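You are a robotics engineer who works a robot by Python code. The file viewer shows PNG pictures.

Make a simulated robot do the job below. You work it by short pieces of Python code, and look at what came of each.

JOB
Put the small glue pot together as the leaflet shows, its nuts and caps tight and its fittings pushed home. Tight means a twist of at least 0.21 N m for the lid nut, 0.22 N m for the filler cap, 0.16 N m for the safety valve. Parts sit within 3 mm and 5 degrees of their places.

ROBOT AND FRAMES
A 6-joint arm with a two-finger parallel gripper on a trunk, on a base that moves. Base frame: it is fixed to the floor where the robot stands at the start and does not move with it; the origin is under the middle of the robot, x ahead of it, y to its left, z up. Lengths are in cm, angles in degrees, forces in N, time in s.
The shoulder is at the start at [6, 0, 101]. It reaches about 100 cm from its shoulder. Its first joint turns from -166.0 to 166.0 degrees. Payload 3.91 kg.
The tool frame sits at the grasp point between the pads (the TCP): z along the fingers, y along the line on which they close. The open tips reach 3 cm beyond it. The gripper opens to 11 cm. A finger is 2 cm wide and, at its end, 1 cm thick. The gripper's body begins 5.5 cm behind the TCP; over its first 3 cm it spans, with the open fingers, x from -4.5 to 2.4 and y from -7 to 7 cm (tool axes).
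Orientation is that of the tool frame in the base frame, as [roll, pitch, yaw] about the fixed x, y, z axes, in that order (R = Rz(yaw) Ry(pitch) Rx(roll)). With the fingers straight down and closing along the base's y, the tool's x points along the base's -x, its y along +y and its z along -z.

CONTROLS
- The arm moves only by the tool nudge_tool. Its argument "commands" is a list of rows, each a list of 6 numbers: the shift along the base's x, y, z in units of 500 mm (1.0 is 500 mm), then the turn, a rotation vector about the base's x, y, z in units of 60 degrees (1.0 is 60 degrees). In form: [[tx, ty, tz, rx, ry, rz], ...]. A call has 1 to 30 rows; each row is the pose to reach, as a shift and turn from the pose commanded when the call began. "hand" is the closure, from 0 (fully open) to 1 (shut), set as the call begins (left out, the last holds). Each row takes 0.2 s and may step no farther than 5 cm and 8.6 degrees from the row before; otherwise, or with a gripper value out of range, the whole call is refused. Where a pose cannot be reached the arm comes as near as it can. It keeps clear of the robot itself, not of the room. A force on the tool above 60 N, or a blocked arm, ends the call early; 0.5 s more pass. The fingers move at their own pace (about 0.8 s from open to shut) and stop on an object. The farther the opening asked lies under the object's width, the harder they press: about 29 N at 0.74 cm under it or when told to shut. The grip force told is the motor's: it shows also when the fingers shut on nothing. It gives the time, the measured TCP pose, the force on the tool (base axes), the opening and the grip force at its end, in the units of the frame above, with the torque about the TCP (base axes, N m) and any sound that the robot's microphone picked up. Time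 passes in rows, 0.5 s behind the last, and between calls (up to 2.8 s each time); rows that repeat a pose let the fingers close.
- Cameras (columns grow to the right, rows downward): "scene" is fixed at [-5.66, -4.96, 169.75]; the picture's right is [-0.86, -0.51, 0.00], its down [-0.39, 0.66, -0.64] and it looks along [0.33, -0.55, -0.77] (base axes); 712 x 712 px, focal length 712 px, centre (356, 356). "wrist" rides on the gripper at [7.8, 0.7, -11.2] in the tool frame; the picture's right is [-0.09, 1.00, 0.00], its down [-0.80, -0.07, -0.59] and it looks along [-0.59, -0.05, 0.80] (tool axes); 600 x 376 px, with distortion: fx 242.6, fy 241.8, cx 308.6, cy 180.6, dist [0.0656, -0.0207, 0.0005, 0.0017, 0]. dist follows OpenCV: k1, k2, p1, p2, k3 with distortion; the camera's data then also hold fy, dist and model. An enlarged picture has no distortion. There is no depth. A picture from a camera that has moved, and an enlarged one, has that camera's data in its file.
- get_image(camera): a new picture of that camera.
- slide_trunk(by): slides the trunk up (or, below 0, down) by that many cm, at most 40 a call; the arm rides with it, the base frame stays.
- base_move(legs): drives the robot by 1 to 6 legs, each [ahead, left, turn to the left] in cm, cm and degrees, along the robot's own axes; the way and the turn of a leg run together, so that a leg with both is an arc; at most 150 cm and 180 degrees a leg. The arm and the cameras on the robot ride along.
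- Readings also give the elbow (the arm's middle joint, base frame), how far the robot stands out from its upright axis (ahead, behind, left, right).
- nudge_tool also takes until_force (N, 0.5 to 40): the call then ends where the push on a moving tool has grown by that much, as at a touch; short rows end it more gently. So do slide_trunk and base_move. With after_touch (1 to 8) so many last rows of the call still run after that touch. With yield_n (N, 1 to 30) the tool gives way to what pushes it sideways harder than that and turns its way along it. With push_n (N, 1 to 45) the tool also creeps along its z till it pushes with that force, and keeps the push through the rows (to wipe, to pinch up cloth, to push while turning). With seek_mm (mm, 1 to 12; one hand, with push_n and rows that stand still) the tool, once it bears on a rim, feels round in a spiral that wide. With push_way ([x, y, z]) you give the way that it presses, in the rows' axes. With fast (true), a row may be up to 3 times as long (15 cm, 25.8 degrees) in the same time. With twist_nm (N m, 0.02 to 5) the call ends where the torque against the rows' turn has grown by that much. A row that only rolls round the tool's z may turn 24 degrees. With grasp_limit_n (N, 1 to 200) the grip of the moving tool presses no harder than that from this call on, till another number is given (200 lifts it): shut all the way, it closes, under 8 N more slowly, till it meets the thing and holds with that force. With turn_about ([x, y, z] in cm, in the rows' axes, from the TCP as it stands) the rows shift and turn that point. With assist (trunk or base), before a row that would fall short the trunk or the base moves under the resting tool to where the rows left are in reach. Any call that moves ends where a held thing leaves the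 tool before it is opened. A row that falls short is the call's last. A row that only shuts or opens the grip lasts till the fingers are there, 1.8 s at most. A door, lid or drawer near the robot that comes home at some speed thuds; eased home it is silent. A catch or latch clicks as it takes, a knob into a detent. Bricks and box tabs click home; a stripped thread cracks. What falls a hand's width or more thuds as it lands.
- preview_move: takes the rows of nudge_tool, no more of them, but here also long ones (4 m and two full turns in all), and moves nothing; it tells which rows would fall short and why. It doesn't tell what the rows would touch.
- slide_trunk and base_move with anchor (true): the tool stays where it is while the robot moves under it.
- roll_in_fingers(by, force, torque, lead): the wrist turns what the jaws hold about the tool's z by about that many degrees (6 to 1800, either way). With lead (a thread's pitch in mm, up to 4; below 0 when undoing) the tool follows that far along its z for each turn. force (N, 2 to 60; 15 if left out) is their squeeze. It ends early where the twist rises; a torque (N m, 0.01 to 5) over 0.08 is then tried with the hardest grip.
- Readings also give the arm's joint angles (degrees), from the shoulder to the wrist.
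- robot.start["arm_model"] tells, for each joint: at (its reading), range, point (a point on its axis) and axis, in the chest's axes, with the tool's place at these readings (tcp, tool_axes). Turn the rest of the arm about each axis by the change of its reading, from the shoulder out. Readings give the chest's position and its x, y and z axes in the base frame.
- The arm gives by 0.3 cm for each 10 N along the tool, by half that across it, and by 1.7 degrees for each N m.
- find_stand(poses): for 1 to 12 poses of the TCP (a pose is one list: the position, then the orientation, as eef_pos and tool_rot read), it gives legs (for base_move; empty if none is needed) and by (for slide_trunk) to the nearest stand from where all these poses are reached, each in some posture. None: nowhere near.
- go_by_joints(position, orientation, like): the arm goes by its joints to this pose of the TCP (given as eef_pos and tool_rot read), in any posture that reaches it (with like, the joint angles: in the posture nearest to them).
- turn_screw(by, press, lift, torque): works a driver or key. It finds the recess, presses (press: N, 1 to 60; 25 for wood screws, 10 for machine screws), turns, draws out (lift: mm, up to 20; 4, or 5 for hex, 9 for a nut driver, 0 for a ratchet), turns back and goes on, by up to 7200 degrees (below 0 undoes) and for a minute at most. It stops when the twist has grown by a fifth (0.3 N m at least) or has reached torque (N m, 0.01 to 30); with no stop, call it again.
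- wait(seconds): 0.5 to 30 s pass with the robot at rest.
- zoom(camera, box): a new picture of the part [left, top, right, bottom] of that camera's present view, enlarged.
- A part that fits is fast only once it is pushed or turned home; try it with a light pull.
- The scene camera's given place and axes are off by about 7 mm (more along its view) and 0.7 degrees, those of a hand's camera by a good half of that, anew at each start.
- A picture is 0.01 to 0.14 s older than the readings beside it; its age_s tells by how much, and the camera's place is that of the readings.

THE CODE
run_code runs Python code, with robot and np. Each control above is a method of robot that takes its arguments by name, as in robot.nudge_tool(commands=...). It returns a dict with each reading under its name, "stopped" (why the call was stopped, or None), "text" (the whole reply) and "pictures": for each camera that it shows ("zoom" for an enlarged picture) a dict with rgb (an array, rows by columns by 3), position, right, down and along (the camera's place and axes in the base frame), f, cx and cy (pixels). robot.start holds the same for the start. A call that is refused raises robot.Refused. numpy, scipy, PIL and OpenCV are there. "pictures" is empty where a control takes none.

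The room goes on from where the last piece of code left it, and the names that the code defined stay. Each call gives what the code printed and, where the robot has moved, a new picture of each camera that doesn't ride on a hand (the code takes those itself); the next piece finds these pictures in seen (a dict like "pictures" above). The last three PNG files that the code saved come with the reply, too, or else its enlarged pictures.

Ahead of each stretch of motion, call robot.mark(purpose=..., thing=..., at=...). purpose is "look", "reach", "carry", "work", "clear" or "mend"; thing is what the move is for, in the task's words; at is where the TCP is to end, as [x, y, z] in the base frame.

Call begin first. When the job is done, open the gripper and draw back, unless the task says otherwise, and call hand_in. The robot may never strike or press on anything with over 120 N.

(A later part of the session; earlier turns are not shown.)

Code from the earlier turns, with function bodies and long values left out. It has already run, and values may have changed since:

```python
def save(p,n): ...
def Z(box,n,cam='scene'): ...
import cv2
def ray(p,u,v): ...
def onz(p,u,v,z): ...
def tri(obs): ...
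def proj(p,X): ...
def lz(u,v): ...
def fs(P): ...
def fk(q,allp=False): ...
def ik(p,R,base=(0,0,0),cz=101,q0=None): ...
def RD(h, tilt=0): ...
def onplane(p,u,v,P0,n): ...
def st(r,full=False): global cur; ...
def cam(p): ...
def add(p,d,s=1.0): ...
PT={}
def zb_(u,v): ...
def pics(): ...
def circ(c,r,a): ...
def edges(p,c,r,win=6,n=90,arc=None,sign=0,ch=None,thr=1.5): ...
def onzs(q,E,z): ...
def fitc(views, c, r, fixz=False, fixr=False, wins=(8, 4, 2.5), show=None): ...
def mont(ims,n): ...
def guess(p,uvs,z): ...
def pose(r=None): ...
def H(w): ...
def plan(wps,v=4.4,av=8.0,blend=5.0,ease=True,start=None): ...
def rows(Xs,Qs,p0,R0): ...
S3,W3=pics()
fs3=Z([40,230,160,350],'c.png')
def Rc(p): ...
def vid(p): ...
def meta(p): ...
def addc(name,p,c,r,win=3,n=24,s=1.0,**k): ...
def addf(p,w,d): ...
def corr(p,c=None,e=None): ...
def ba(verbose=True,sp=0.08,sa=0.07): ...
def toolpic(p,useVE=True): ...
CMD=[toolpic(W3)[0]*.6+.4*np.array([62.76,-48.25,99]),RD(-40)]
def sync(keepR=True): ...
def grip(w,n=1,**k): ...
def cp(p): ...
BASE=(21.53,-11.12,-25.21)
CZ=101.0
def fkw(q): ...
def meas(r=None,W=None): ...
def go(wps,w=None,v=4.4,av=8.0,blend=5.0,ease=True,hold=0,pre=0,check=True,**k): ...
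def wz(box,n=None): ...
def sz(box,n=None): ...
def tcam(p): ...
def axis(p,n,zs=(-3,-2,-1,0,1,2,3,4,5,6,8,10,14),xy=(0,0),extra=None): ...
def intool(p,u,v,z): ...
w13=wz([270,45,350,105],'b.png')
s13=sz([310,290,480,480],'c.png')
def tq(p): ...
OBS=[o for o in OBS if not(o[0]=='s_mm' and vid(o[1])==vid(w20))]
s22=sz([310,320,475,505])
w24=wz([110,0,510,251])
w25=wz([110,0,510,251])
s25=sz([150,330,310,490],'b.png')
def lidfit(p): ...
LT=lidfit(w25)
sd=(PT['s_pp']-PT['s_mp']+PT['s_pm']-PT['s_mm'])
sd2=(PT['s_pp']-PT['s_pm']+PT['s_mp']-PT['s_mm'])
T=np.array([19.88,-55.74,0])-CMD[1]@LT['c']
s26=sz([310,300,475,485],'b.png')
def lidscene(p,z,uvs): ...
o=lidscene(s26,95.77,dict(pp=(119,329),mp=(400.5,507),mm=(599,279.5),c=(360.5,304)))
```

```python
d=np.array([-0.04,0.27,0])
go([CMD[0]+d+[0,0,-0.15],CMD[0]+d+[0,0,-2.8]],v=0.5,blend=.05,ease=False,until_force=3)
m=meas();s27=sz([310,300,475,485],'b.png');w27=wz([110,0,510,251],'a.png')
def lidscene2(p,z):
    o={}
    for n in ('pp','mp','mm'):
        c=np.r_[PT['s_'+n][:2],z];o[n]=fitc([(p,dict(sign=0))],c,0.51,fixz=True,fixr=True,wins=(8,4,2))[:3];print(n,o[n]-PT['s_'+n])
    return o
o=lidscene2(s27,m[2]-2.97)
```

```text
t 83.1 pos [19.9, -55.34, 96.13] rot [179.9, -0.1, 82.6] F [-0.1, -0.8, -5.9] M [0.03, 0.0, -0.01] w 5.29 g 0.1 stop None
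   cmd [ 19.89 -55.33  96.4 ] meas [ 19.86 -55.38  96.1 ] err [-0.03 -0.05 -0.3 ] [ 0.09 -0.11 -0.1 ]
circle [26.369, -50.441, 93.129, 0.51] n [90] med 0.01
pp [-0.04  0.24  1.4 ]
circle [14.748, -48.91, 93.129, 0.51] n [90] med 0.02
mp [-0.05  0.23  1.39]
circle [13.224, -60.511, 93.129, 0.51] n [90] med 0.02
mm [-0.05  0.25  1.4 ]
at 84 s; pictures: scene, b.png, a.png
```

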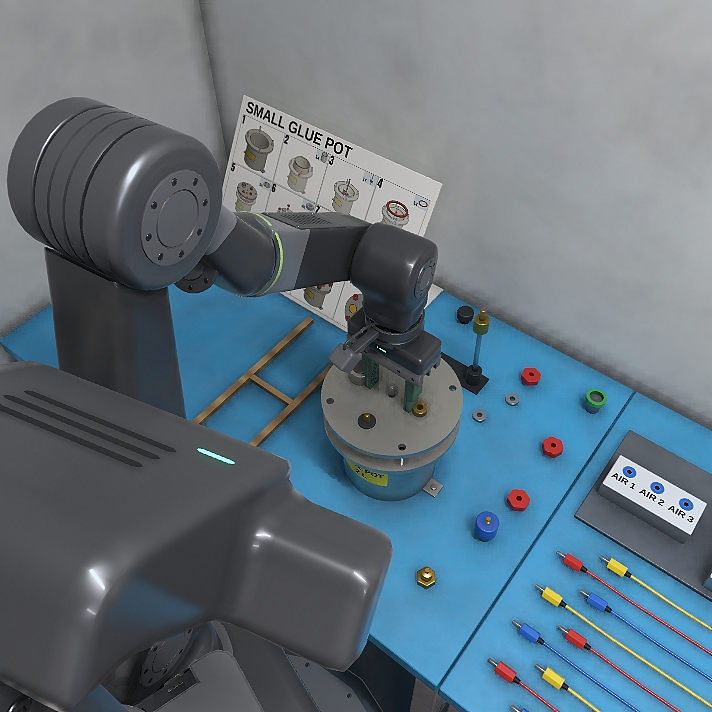

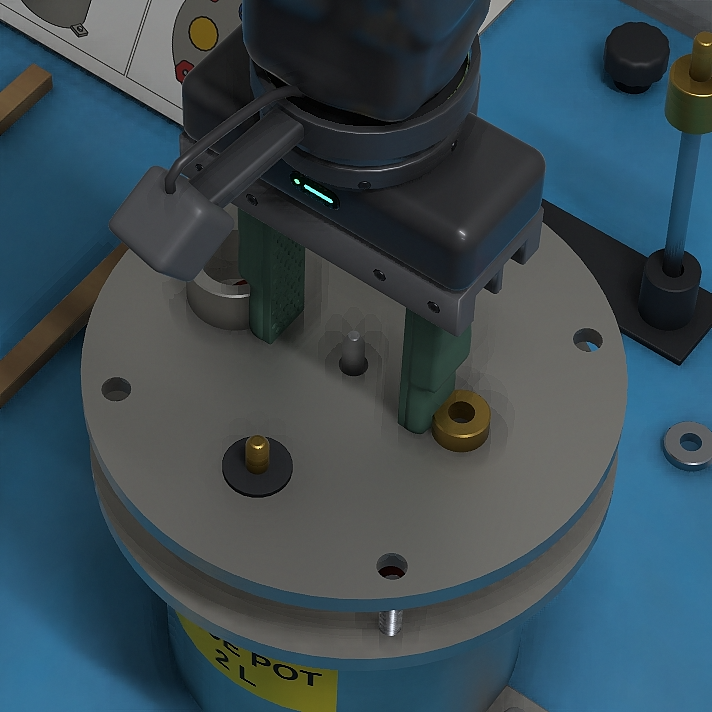

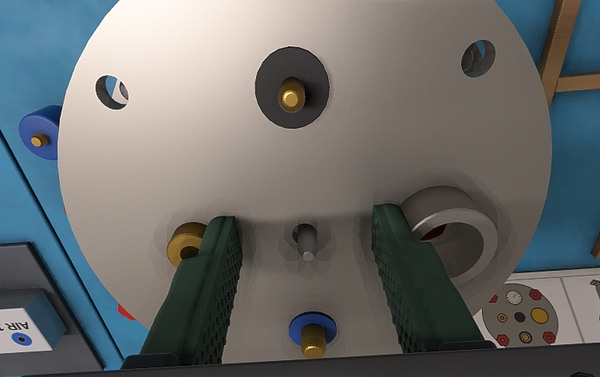

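```python
d=np.array([0.02,-0.2,0])
go([CMD[0]+d+[0,0,-0.2],CMD[0]+d+[0,0,-3.5]],v=0.4,blend=.05,ease=False,until_force=4)
m=meas();s27=sz([310,300,475,485],'b.png');w27=wz([110,0,510,251],'a.png')
```

```text
t 88.6 pos [19.89, -55.41, 93.29] rot [179.9, 0.0, 82.6] F [0.3, -0.9, 1.4] M [0.01, 0.07, -0.01] w 5.29 g 0.0 stop stopped in row 9: the force on the tool changed by as much as was asked; the commanded pose now lies on the row's line, as far along as the tool got
   cmd [ 19.91 -55.53  93.26] meas [ 19.83 -55.52  93.26] err [-0.08  0.01  0.  ] [-0.01 -0.1  -0.1 ]
at 90 s; pictures: scene, b.png, a.png
```

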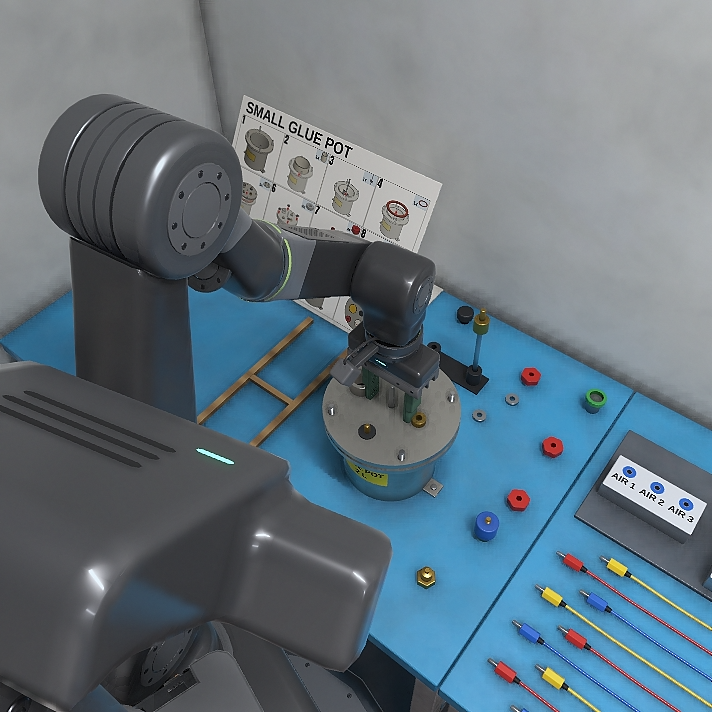

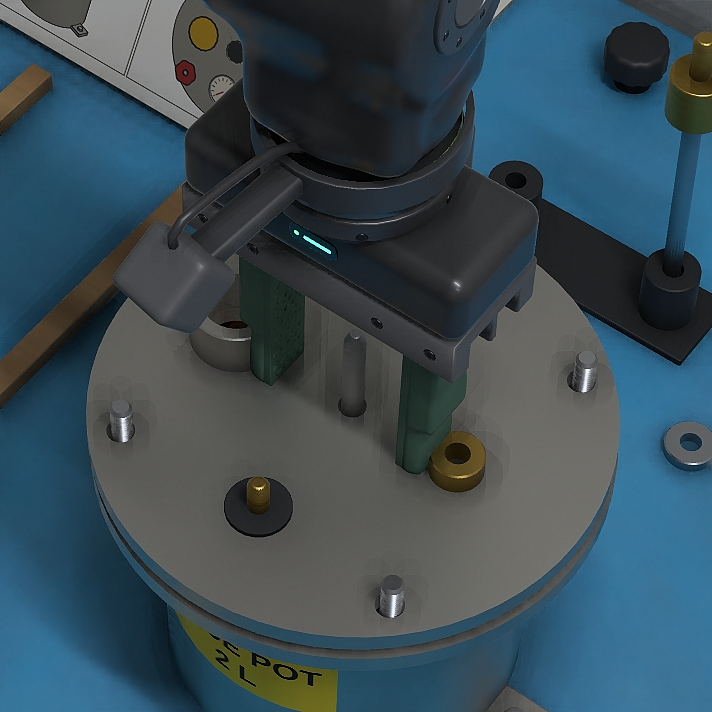

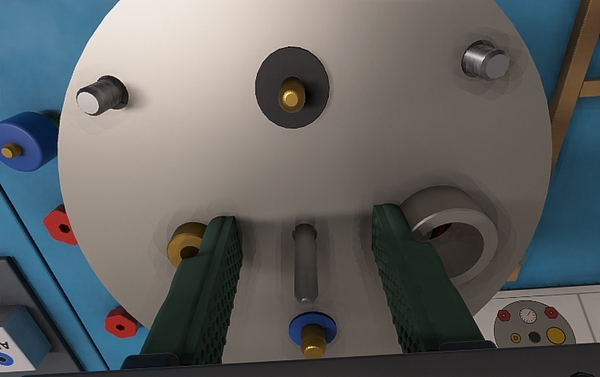

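```python
def boxpts(x,y,z): return np.array([[a,b,c] for a in x for b in y for c in z],float)
BE=[(0,1),(2,3),(4,5),(6,7),(0,2),(1,3),(4,6),(5,7),(0,4),(1,5),(2,6),(3,7)]
def wire(p,W,boxes,cyls=()):
    tp,R=toolpic(W);q=corr(p);im=p['rgb'].copy()
    for B,col in boxes:
        uv=proj(q,B@R.T+tp).astype(int)
        for a,b in BE: cv2.line(im,tuple(uv[a]),tuple(uv[b]),col,1)
    for (r,z) in cyls:
        uv=proj(q,circ([0,0,z],r,np.linspace(0,6.283,40))@R.T+tp).astype(np.int32);cv2.polylines(im,[uv],True,(0,255,0),1)
    return im
def ttri(L):
    ob=[]
    for p,W,u,v in L:
        tp,R=toolpic(W);q=dict(corr(p));q['position']=R.T@(q['position']-tp)
        for k in('right','down','along'): q[k]=R.T@q[k]
        ob.append((q,u,v))
    return tri(ob)
bx=[(boxpts((-2.4,2.4),(-6.3,6.3),(-5.5,-10.3)),(255,255,0)),(boxpts((-4.5,-2.4),(-2.5,2.5),(-6.5,-10.3)),(255,0,255))]
cy=[(3.8,-11),(3.8,-13)]
mont([wire(s13,w13,bx,cy),wire(s25,w25,bx,cy)],'a.png');mont([wire(s27,w27,bx,cy),wire(fs3,W3,bx,cy)],'b.png')
s28=sz([300,220,480,420],'c.png')
```

```text
at 92 s; pictures: a.png, b.png, c.png
```

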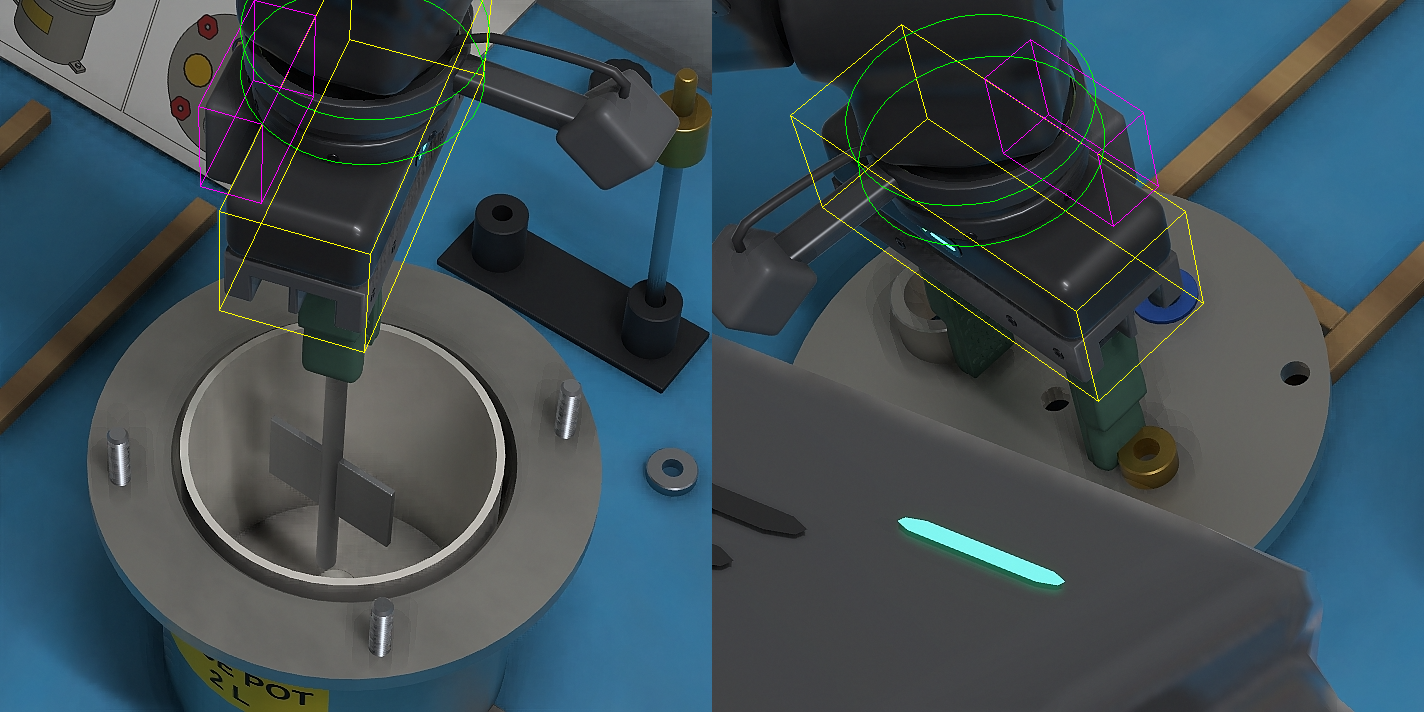

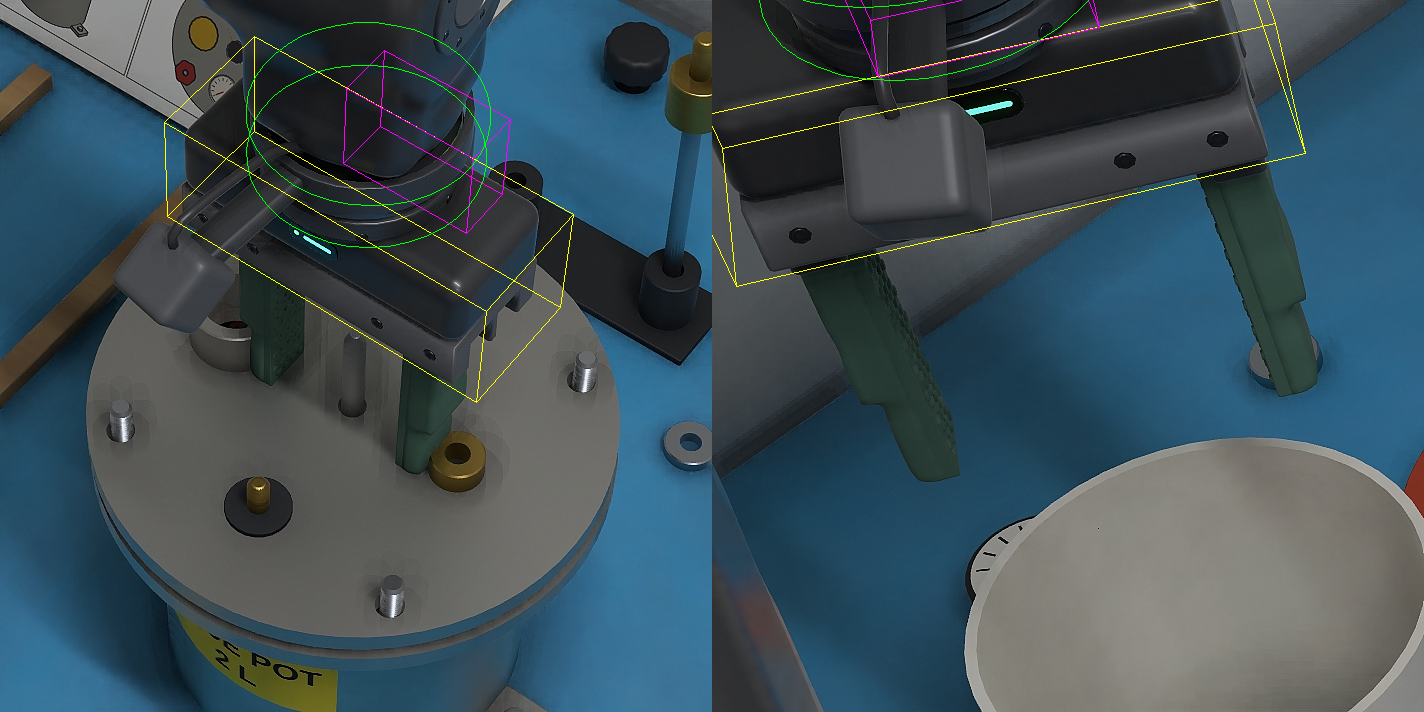

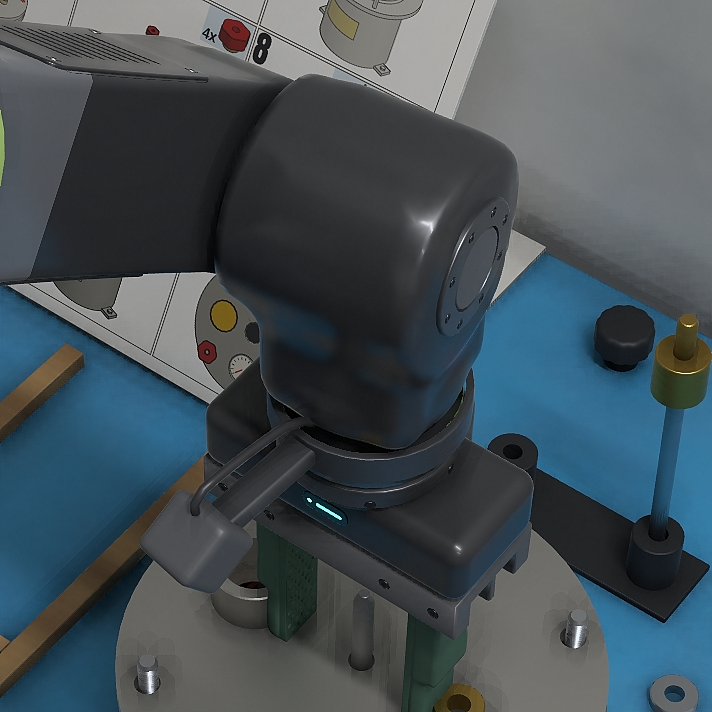

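```python
def surf(x,y,z,st=0.5):
    g=[np.linspace(a,b,max(2,int(abs(b-a)/st)+1)) for a,b in(x,y,z)];P=np.array(np.meshgrid(*g)).reshape(3,-1).T
    k=np.zeros(len(P),bool)
    for i,(a,b) in enumerate((x,y,z)): k|=np.isclose(P[:,i],a)|np.isclose(P[:,i],b)
    return P[k]
def cylp(r,z0,z1): return np.vstack([circ([0,0,z],r,np.linspace(0,6.283,40)) for z in np.linspace(z0,z1,int(abs(z1-z0)/.5)+2)])
BODY=np.vstack([surf((-2.4,2.4),(-5.7,5.7),(-5.5,-10.1)),surf((-4.5,-2.4),(-2.5,2.5),(-6.3,-10)),cylp(3.7,-10,-13),cylp(4.4,-13,-17),cylp(5,-17,-25),surf((6.8,10.6),(-.8,2.4),(-10.2,-14.2)),surf((3,7),(-.3,1.3),(-11.3,-13.8))])
def handpts(w):
    F=[surf((-1,1),(s*w/2,s*(w/2+1.05)),(3,0.4),.3) for s in(1,-1)]+[surf((-1.15,1.15),(s*w/2,s*(w/2+1.8)),(0.4,-5.5),.4) for s in(1,-1)]
    return np.vstack([BODY]+F)
PC=np.array([19.84,-55.73]);ZL=90.23
UA=np.radians(-7.55);U=np.array([np.cos(UA),np.sin(UA)]);V=np.array([-U[1],U[0]])
OB={'potbody':(PC,6.8,76,88),'lid':(PC,9.5,88,90.25),'shaft':(PC,.5,90,94.5),'neck':(PC+5.2*U,1.8,90,92.25),'boss':(PC-4.5*U,1,90,91.25),'blue':(PC-5.5*V,.5,90,91.85),'black':(PC+5.5*V,.4,90,91.8),
'dip':(np.array([15.45,-75.8]),.6,79,93.2),'diphead':(np.array([15.6,-75.8]),1.3,89,91.6),'holder1':(np.array([15.19,-75.77]),1.2,76,79.2),'holder2':(np.array([23.08,-76.82]),1.2,76,79.2)}
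for k in('pp','mp','mm','pm'): OB['stud'+k]=(PT['s_'+k][:2],.4,90,91.75)
LA,LB,LTp=np.array([31.27,-73.88,76.1]),np.array([73.3,-79.4,76.1]),np.array([29.25,-88.32,102.47])
def clear(p,R,w,skip=()):
    P=handpts(w)@R.T+p;o={}
    for k,(c,r,z0,z1) in OB.items():
        if k in skip: continue
        dr=np.linalg.norm(P[:,:2]-c,axis=1)-r;dz=np.maximum(z0-P[:,2],P[:,2]-z1)
        o[k]=float(np.min(np.where((dr<0)&(dz<0),np.maximum(dr,dz),np.hypot(np.maximum(dr,0),np.maximum(dz,0)))))
    e1=LB-LA;e2=LTp-LA;a=np.clip((P-LA)@e1/(e1@e1),0,1);b=np.clip((P-LA)@e2/(e2@e2),0,1)
    o['leaflet']=float(np.linalg.norm(P-LA-a[:,None]*e1-b[:,None]*e2,axis=1).min())
    o['wall']=float(((P[:,:2]-[23.3,-91.6])@V).min())
    return sorted([(round(v,2),k) for k,v in o.items()])
def sweepclear(p,R,w,skip=(),up=14): return min(clear(np.array(p)+[0,0,dz],R,w,skip)[0] for dz in np.arange(0,up,1.5))
for n in('washD','washB','washC'):
    print(n,PT[n])
    for h in range(-180,180,10):
        R=RD(h);p=np.r_[PT[n][:2],79.05];c=sweepclear(p,R,2.8)
        if c[0]>0.1: print('  ',h,c,'q7',np.round(ik(p,R,BASE,CZ)[0][6]))
```

```text
washD [ 18.83 -70.11  76.62]
washB [ 11.33 -69.85  76.62]
   -180 (0.58, 'diphead') q7 81.0
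   -70 (0.93, 'lid') q7 -29.0
   -60 (0.86, 'lid') q7 -39.0
   -50 (0.83, 'lid') q7 -49.0
   -40 (1.09, 'lid') q7 -59.0
   -30 (0.93, 'diphead') q7 -69.0
   -20 (0.94, 'diphead') q7 -79.0
   -10 (0.81, 'lid') q7 -89.0
   0 (0.58, 'diphead') q7 -99.0
   30 (0.28, 'diphead') q7 -129.0
   40 (0.32, 'diphead') q7 -139.0
   70 (0.46, 'diphead') q7 -169.0
   80 (1.42, 'diphead') q7 172.0
   90 (1.68, 'diphead') q7 171.0
   100 (1.08, 'diphead') q7 161.0
   160 (0.59, 'diphead') q7 101.0
   170 (0.81, 'lid') q7 91.0
washC [  8.1  -75.38  76.62]
   -150 (0.49, 'diphead') q7 49.0
   -140 (1.75, 'diphead') q7 39.0
   -130 (0.82, 'diphead') q7 29.0
   -120 (0.11, 'diphead') q7 19.0
   -110 (0.21, 'diphead') q7 9.0
   -100 (0.46, 'diphead') q7 -1.0
   -90 (0.51, 'diphead') q7 -11.0
   -80 (0.32, 'diphead') q7 -21.0
   -60 (0.51, 'diphead') q7 -41.0
   -50 (1.45, 'diphead') q7 -51.0
   -40 (1.21, 'diphead') q7 -61.0
   -30 (1.08, 'diphead') q7 -71.0
   -20 (1.4, 'diphead') q7 -81.0
   -10 (1.66, 'diphead') q7 -91.0
   0 (1.7, 'diphead') q7 -101.0
   10 (1.52, 'diphead') q7 -111.0
   20 (1.15, 'diphead') q7 -121.0
   30 (1.11, 'diphead') q7 -131.0
   40 (1.52, 'diphead') q7 -141.0
   50 (0.82, 'diphead') q7 -151.0
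   60 (0.11, 'diphead') q7 -161.0
   70 (0.21, 'diphead') q7 -171.0
   80 (0.46, 'diphead') q7 172.0
   90 (0.51, 'diphead') q7 169.0
   100 (0.32, 'diphead') q7 159.0
   120 (0.51, 'diphead') q7 139.0
   130 (1.45, 'diphead') q7 129.0
   140 (1.87, 'diphead') q7 119.0
   150 (1.29, 'diphead') q7 109.0
at 92 s; pictures: none, as the robot has not moved
```

```python
res=[]
for h in list(range(90,140,5))+list(range(-130,-60,10))+[30,40,50,60]:
    for tl in (-8,-4,0,4,8):
        for ox in (-.4,0,.4):
            R=RD(h,tl);c=np.r_[PT['washD'][:2],76.08+abs(np.sin(np.radians(tl)))];p=c-R@[-ox,0,2.97]
            cl=min(clear(p-R[:,2]*dz,R,2.8)[0] for dz in (0,2,4,6,9));res.append((cl[0],h,tl,ox,cl[1]))
for r_ in sorted(res)[::-1][:14]: print(r_)
print([r_ for r_ in sorted(res)[::-1] if r_[2]==0][:5])
```

```text
(0.64, 95, 0, 0.4, 'lid')
(0.45, 100, 4, -0.4, 'diphead')
(0.43, 100, 0, 0.4, 'lid')
(0.42, 90, 0, 0.4, 'diphead')
(0.39, 95, 4, -0.4, 'diphead')
(0.39, 90, 4, -0.4, 'diphead')
(0.29, 105, 4, -0.4, 'diphead')
(0.27, 105, 0, 0.4, 'lid')
(0.27, 100, 4, 0, 'diphead')
(0.24, 95, 4, 0, 'diphead')
(0.24, 95, 0, 0, 'lid')
(0.22, 90, 4, 0, 'diphead')
(0.21, 95, 4, 0.4, 'diphead')
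(0.18, 90, 4, 0.4, 'diphead')
[(0.64, 95, 0, 0.4, 'lid'), (0.43, 100, 0, 0.4, 'lid'), (0.42, 90, 0, 0.4, 'diphead'), (0.27, 105, 0, 0.4, 'lid'), (0.24, 95, 0, 0, 'lid')]
at 92 s; pictures: none, as the robot has not moved
```

```python
robot.mark(purpose='clear',thing='lid',at=[19.9,-55.6,99])
grip(4.0)
R=RD(-262);T=np.r_[PT['washD'][:2],0]+R[:,0]*0.45-[0.04,-0.09,0]
print(T,ik([T[0],T[1],80],R,BASE,CZ))
robot.mark(purpose='reach',thing='washer behind the pot',at=[T[0],T[1],79.05])
go([(CMD[0]+[0,0,7],RD(-112)),([19.5,-63,101],RD(-185)),([T[0],T[1],99],RD(-250)),([T[0],T[1],87],R)],blend=[2,4,3],av=8.4)
S29,W29=pics();save(W29,'a.png');w29=wz([230,60,390,160],'b.png');s29=sz([320,230,520,460],'c.png')
```

```text
t 92.7 pos [19.92, -55.36, 93.3] rot [179.9, -0.1, 82.7] F [-1.3, -0.6, 0.2] M [0.05, 0.02, 0.01] w 4.01 g 0.0 stop None
[ 18.86 -70.46   0.  ] (array([ 66.39,  57.62,   0.  ,  74.36,   0.  ,  48.06, 170.4 ]), np.float64(3.689249097634115e-14))
t 97.7 pos [18.86, -70.54, 86.93] rot [-179.8, 0.1, -81.9] F [0.1, 0.2, 0.3] M [0.0, 0.02, -0.02] w 4.01 g 0.0 stop None
   cmd [ 18.86 -70.46  87.  ] meas [ 18.93 -70.58  86.93] err [ 0.07 -0.12 -0.07] [ 0.13 -0.18  0.1 ]
at 98 s; pictures: scene, a.png, b.png, c.png
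```

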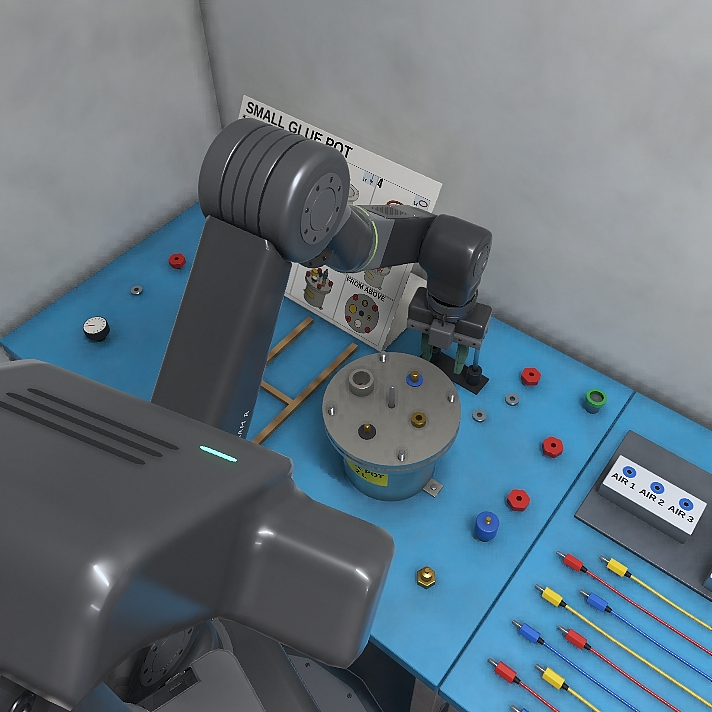

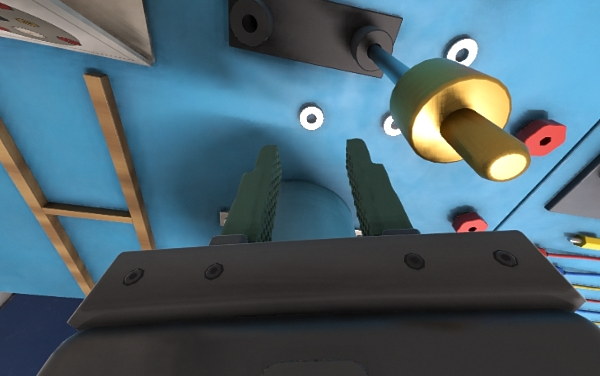

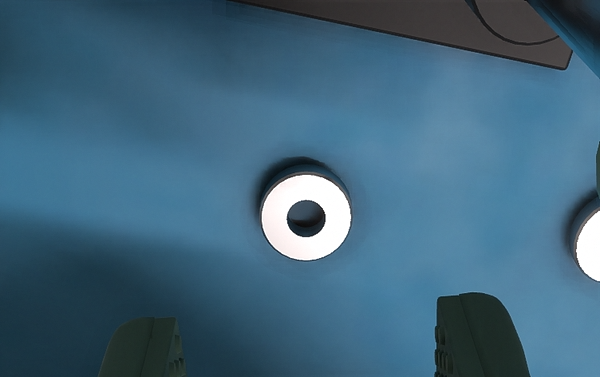

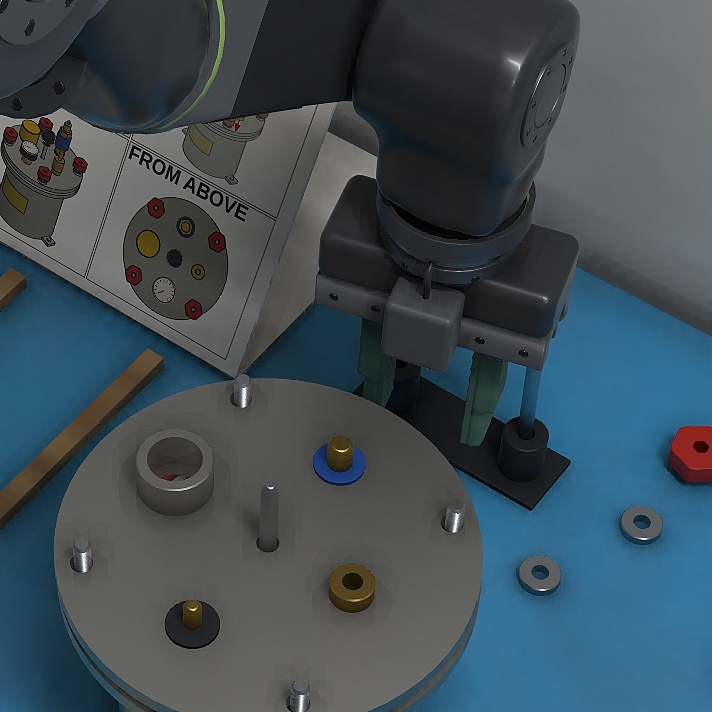

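```python
add(w29,dict(washD=(306,217.5)));add(W29,dict(diptop=(510,166.5)),1.0);add(W29,dict(washC=(462.5,52.5),nutB=(546,142),pl1=(402.5,17)),0.6)
ba(['washD','washB','washC','diptop','diphole'])
tp,R=toolpic(W29);print(tp,'dip top in tool',R.T@(PT['diptop']-tp),'washer',R.T@(PT['washD']-tp))
Wo=fitc([(w29,dict(sign=-1))],PT['washD'],1.0,fixz=True);Wi=fitc([(w29,dict(sign=1))],PT['washD'],.45,fixz=True)
print('cam box',ttri([(s13,w13,604,188),(s27,w27,182,333)]),ttri([(s13,w13,558,128),(s27,w27,115,276)]))
mont([wire(s13,w13,[(boxpts((6.8,10.6),(-.8,2.4),(-10.2,-14.2)),(255,255,0))]),wire(s27,w27,[(boxpts((6.8,10.6),(-.8,2.4),(-10.2,-14.2)),(255,255,0))])],'a.png')
save(dict(rgb=wire(s29,W29,[(boxpts((-4.5,-2.4),(-1.5,1.5),(-6.3,-10)),(255,0,255))])),'b.png')
```

```text
cal s [-0.21 -0.11 -0.16 -0.33 -0.41  0.49] [0.13 0.12 0.17 0.06 0.07 0.07] 
cal w [-0.26 -0.53  0.91  0.12  0.1  -0.09] [0.02 0.04 0.07 0.06 0.08 0.07] rms 10.601782082410402
  resid nutB w [ 29. -41. 127.] [-4.52 -3.46]
  resid pl1 s [ -6.  -5. 170.] [10.69 -0.3 ]
  resid nutB w [ 23. -69. 111.] [-7.01 -8.49]
  resid pl1 w [ 23. -69. 111.] [-1.26 22.36]
  resid washC w [ 19. -78.  98.] [1.49 2.29]
  resid nutB w [ 19. -78.  98.] [  -9.8  -166.73]
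  resid pl1 w [ 19. -78.  98.] [-13.35  45.1 ]
finger resid mm [[-0.1, 0.1], [0.1, 0.2], [-0.0, 0.1], [-0.1, -0.3], [-0.0, 0.0], [-0.0, -0.0], [-0.1, 0.0], [0.0, 0.0], [0.0, -0.0], [0.0, -0.2]] [0.97 0.07 2.93]
washC [  8.11 -75.46  76.58] [0.07 0.07 0.1 ] 0
washB [ 11.33 -69.89  76.59] [0.08 0.09 0.1 ] 0
diptop [ 15.63 -75.9   93.01] [0.06 0.06 0.09] 0
diphole [ 15.14 -75.85  79.05] [0.07 0.08 0.15] 0
washD [ 18.99 -70.07  76.59] [0.06 0.06 0.1 ] 0
[ 19.   -70.61  86.94] dip top in tool [ 4.76  4.04 -6.1 ] washer [-0.53 -0.   10.35]
circle [19.004, -70.015, 76.592, 1.04] n [90] med 0.01
circle [19.005, -70.014, 76.592, 0.454] n [90] med 0.04
cam box (array([ 8.22,  0.87, -9.66]), [0.11877263687446689, 0.11877263687446027]) (array([  7.93,   2.34, -12.49]), [1.444735300605197, 1.4447353006051964])
at 98 s; pictures: a.png, b.png
```

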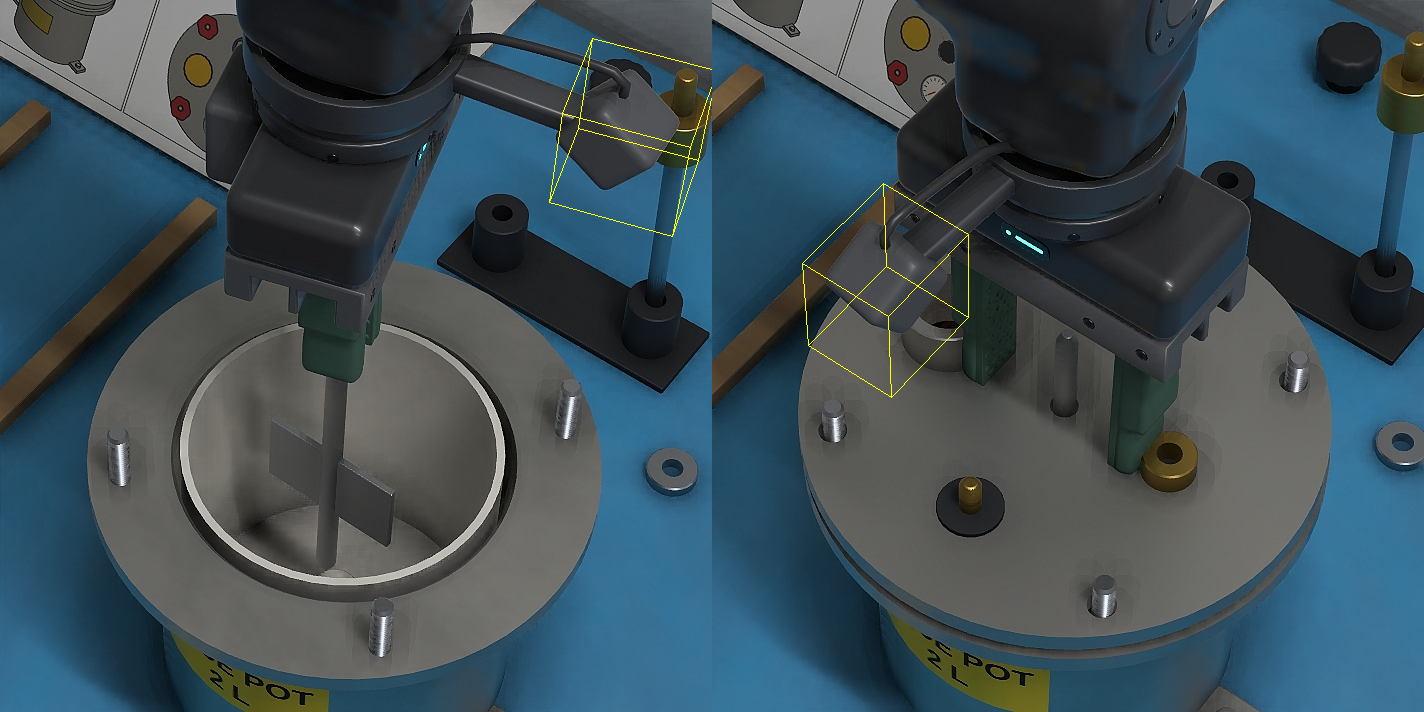

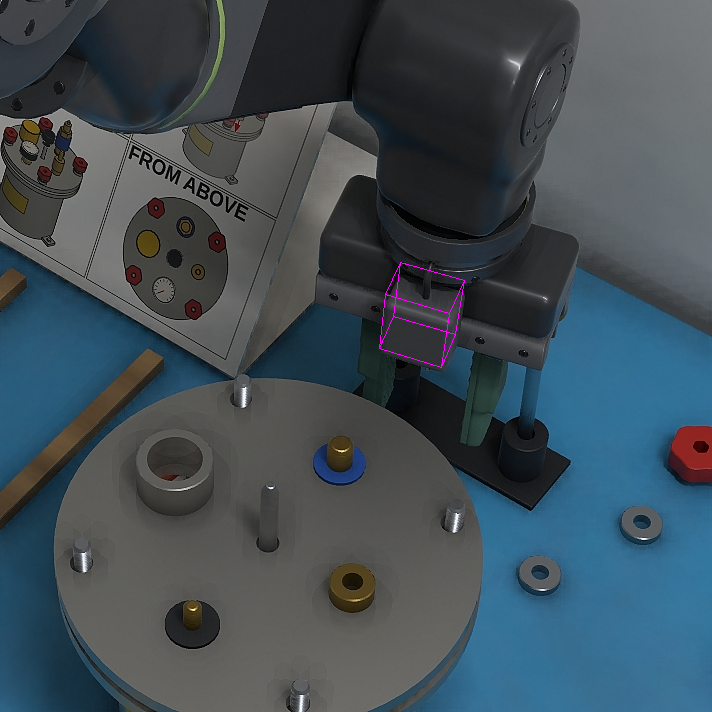

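```python
OBS=[o for o in OBS if not(o[0] in('pl1',) and vid(o[1])==vid(W29))]
OBS=[(('nutC',)+o[1:]) if (o[0]=='nutB' and vid(o[1])==vid(W29)) else o for o in OBS]
ba(['washD','washB','washC','nutC','nutB','s_pm','s_mm'])
tp,R=toolpic(W29);print(tp,R.T@(PT['washD']-tp))
go([CMD[0]+[0.04,0.05,-3],[CMD[0][0]+0.04,CMD[0][1]+0.05,79.6]],w=3.1,v=1.5,blend=1,ease=False,until_force=3)
w30=wz([230,110,390,210]);axis(w30,'a.png',zs=(2.4,));s30=sz([320,260,520,460],'b.png')
```

```text
cal s [-0.07 -0.14 -0.1  -0.34 -0.49  0.47] [0.13 0.12 0.17 0.06 0.07 0.07] 
cal w [-0.3  -0.52  0.95  0.16  0.24 -0.1 ] [0.02 0.04 0.07 0.06 0.07 0.07] rms 0.4745427415733189
finger resid mm [[-0.1, 0.1], [0.1, 0.2], [-0.0, 0.1], [-0.2, -0.3], [-0.0, 0.1], [-0.1, -0.0], [-0.1, 0.0], [-0.1, 0.0], [0.1, -0.0], [0.0, -0.2]] [0.97 0.06 2.92]
washC [  8.14 -75.47  76.57] [0.07 0.07 0.1 ] 0
washB [ 11.38 -69.9   76.58] [0.08 0.09 0.1 ] 0
nutB [  7.13 -80.59  77.9 ] [0.08 0.08 0.1 ] 0
nutC [ -0.81 -69.44  77.9 ] [0.09 0.08 0.1 ] 0
s_pm [ 24.92 -62.35  91.72] [0.05 0.06 0.09] 0
s_mm [ 13.3  -60.78  91.72] [0.06 0.07 0.1 ] 0
washD [ 18.9  -70.05  76.58] [0.06 0.06 0.1 ] 0
[ 18.91 -70.58  86.92] [-0.52 -0.01 10.33]
t 101.2 pos [18.89, -70.69, 79.64] rot [-179.9, 0.0, -81.9] F [0.6, 0.5, -0.9] M [-0.02, 0.03, 0.0] w 3.11 g 0.0 stop None
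   cmd [ 18.9  -70.41  79.6 ] meas [ 18.95 -70.79  79.7 ] err [ 0.05 -0.38  0.1 ] [ 0.01 -0.1   0.1 ]
at 101 s; pictures: scene, a.png, b.png
```

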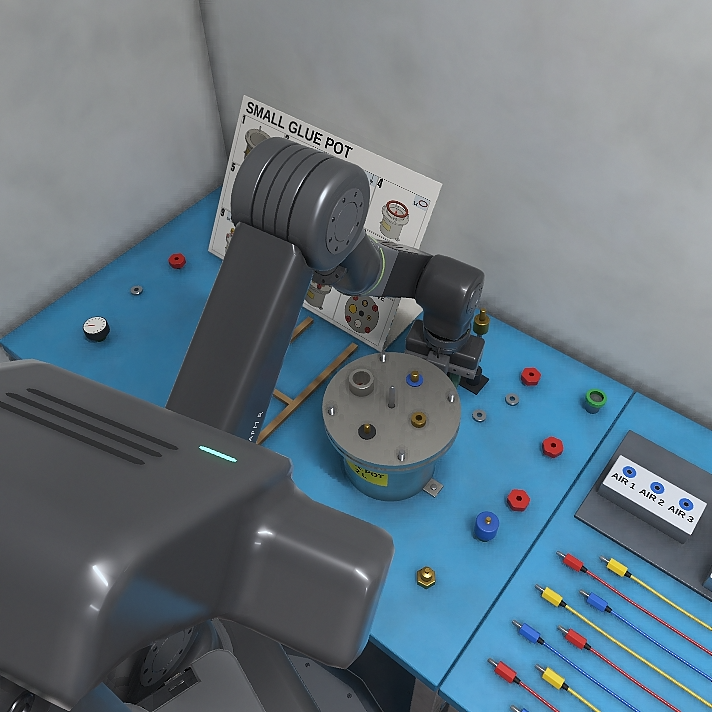

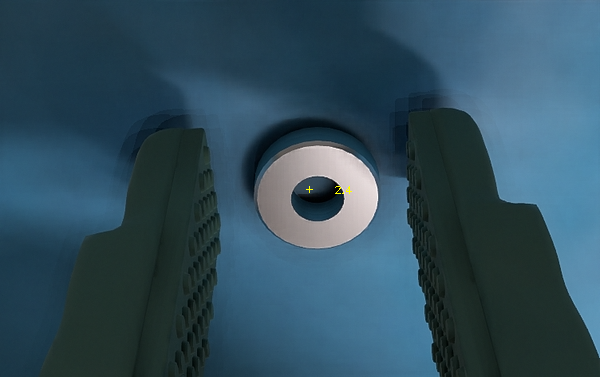

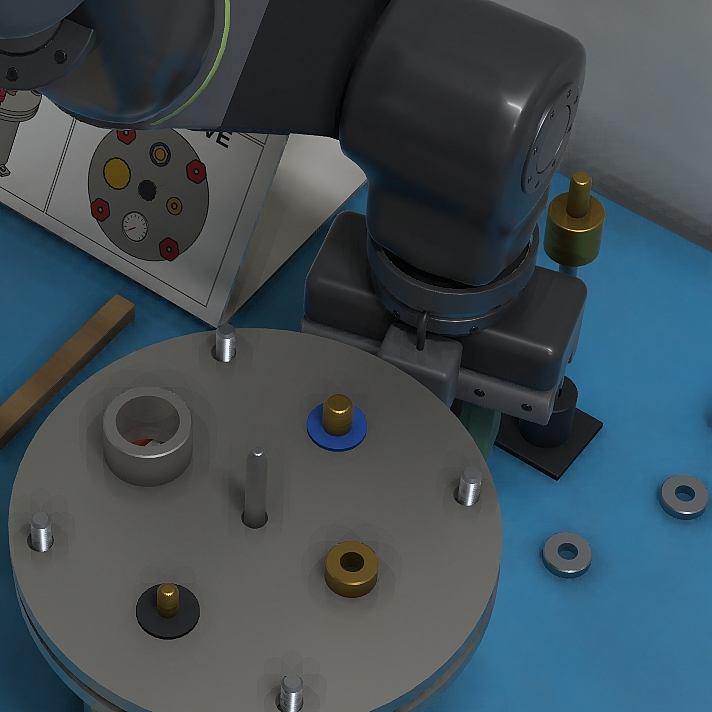

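```python
print(intool(w30,318,198,79.7-76.58))
d=np.array([-0.1,0.17,0])
go([CMD[0]+d+[0,0,-0.2],CMD[0]+d+[0,0,-1.0]],v=0.3,blend=.05,ease=False,until_force=2.5)
def washer_in_tool(p,z=2.47,c0=(0,0)):
    q=tq(p);c=CMD[0]+CMD[1]@[c0[0],c0[1],z]
    x=fitc([(q,dict(sign=1))],c,0.454,fixz=True,fixr=True,wins=(22,10,4,3));return CMD[1].T@(x[:3]-CMD[0])
w31=wz([230,110,390,210]);print(washer_in_tool(w31,c0=(-.45,0)));axis(w31,'a.png',zs=(2.47,))
```

```text
[-0.62  0.1   3.12]
t 102.6 pos [18.82, -70.36, 79.13] rot [-179.8, 0.0, -81.9] F [-0.4, 0.1, -0.1] M [-0.01, -0.01, -0.06] w 3.11 g 0.1 stop stopped in row 4: the force on the tool changed by as much as was asked; the commanded pose now lies on the row's line, as far along as the tool got
   cmd [ 18.8  -70.24  79.03] meas [ 18.83 -70.42  79.03] err [ 0.03 -0.18 -0.  ] [ 0.03 -0.2   0.1 ]
circle [18.761, -69.825, 76.56, 0.455] n [90] med 0.01
[-0.42 -0.02  2.47]
at 103 s; pictures: scene, a.png
```

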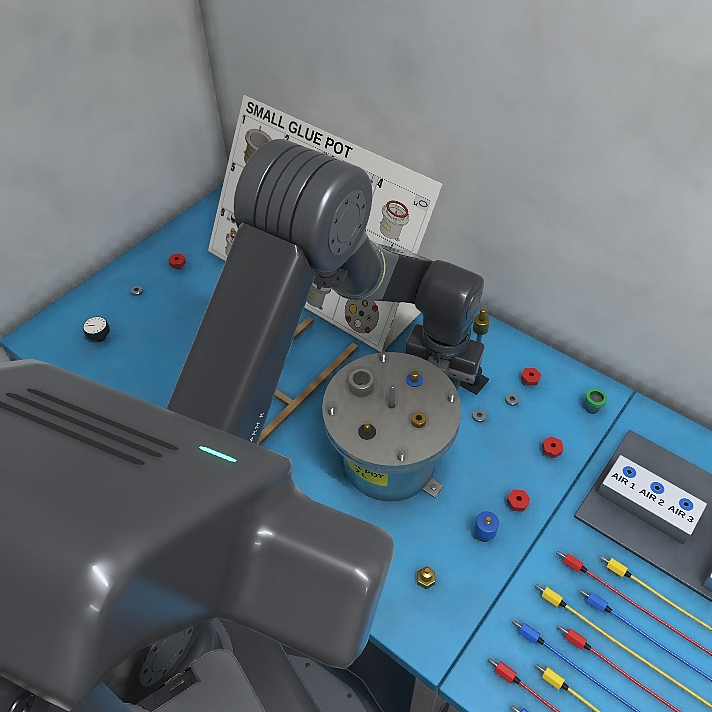

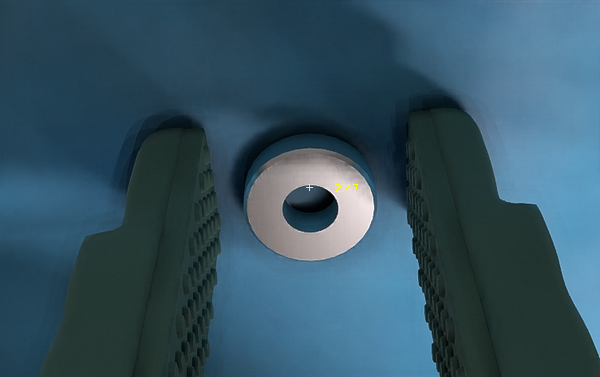

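```python
grip(0)
w31=wz([230,110,390,210]);WT=washer_in_tool(w31,c0=(-.42,0));print(WT)
ERR=np.array([0.04,-0.1,0])
def aim(xy,R,off): return np.r_[np.array(xy)[:2],0]-np.r_[(R@off)[:2],0]-ERR
R=RD(-245);T=aim(PT['s_pm'],R,WT)
robot.mark(purpose='carry',thing='washer',at=[T[0],T[1],93.25])
c=CMD[0].copy()
go([c+[0,-0.15,3],([c[0],c[1]-0.15,92],RD(-262)),([c[0]+1,c[1]+1,98.5],RD(-257)),([T[0],T[1],98],R),([T[0],T[1],95.3],R)],blend=[1,2,2,1.5],v=3.3)
w32=wz([110,0,510,251],'a.png');w32b=wz([230,90,390,190],'b.png');s32=sz([310,290,475,485],'c.png')
```

```text
t 103.2 pos [18.85, -70.49, 78.96] rot [-179.8, 0.1, -81.9] F [0.0, -0.2, 1.4] M [0.0, 0.0, 0.02] w 2.1 g 28.7 stop None
circle [18.71, -69.744, 76.56, 0.455] n [90] med 0.03
[-0.5   0.02  2.47]
t 105.7 pos [25.2, -62.74, 95.21] rot [-179.7, 0.1, -65.0] F [0.7, 0.3, -0.5] M [0.04, -0.02, -0.03] w 2.1 g 29.0 stop None
   cmd [ 25.1 -62.7  95.3] meas [ 25.16 -62.78  95.18] err [ 0.06 -0.08 -0.12] [ 0.22 -0.23 -0.  ]
at 106 s; pictures: scene, a.png, b.png, c.png
```

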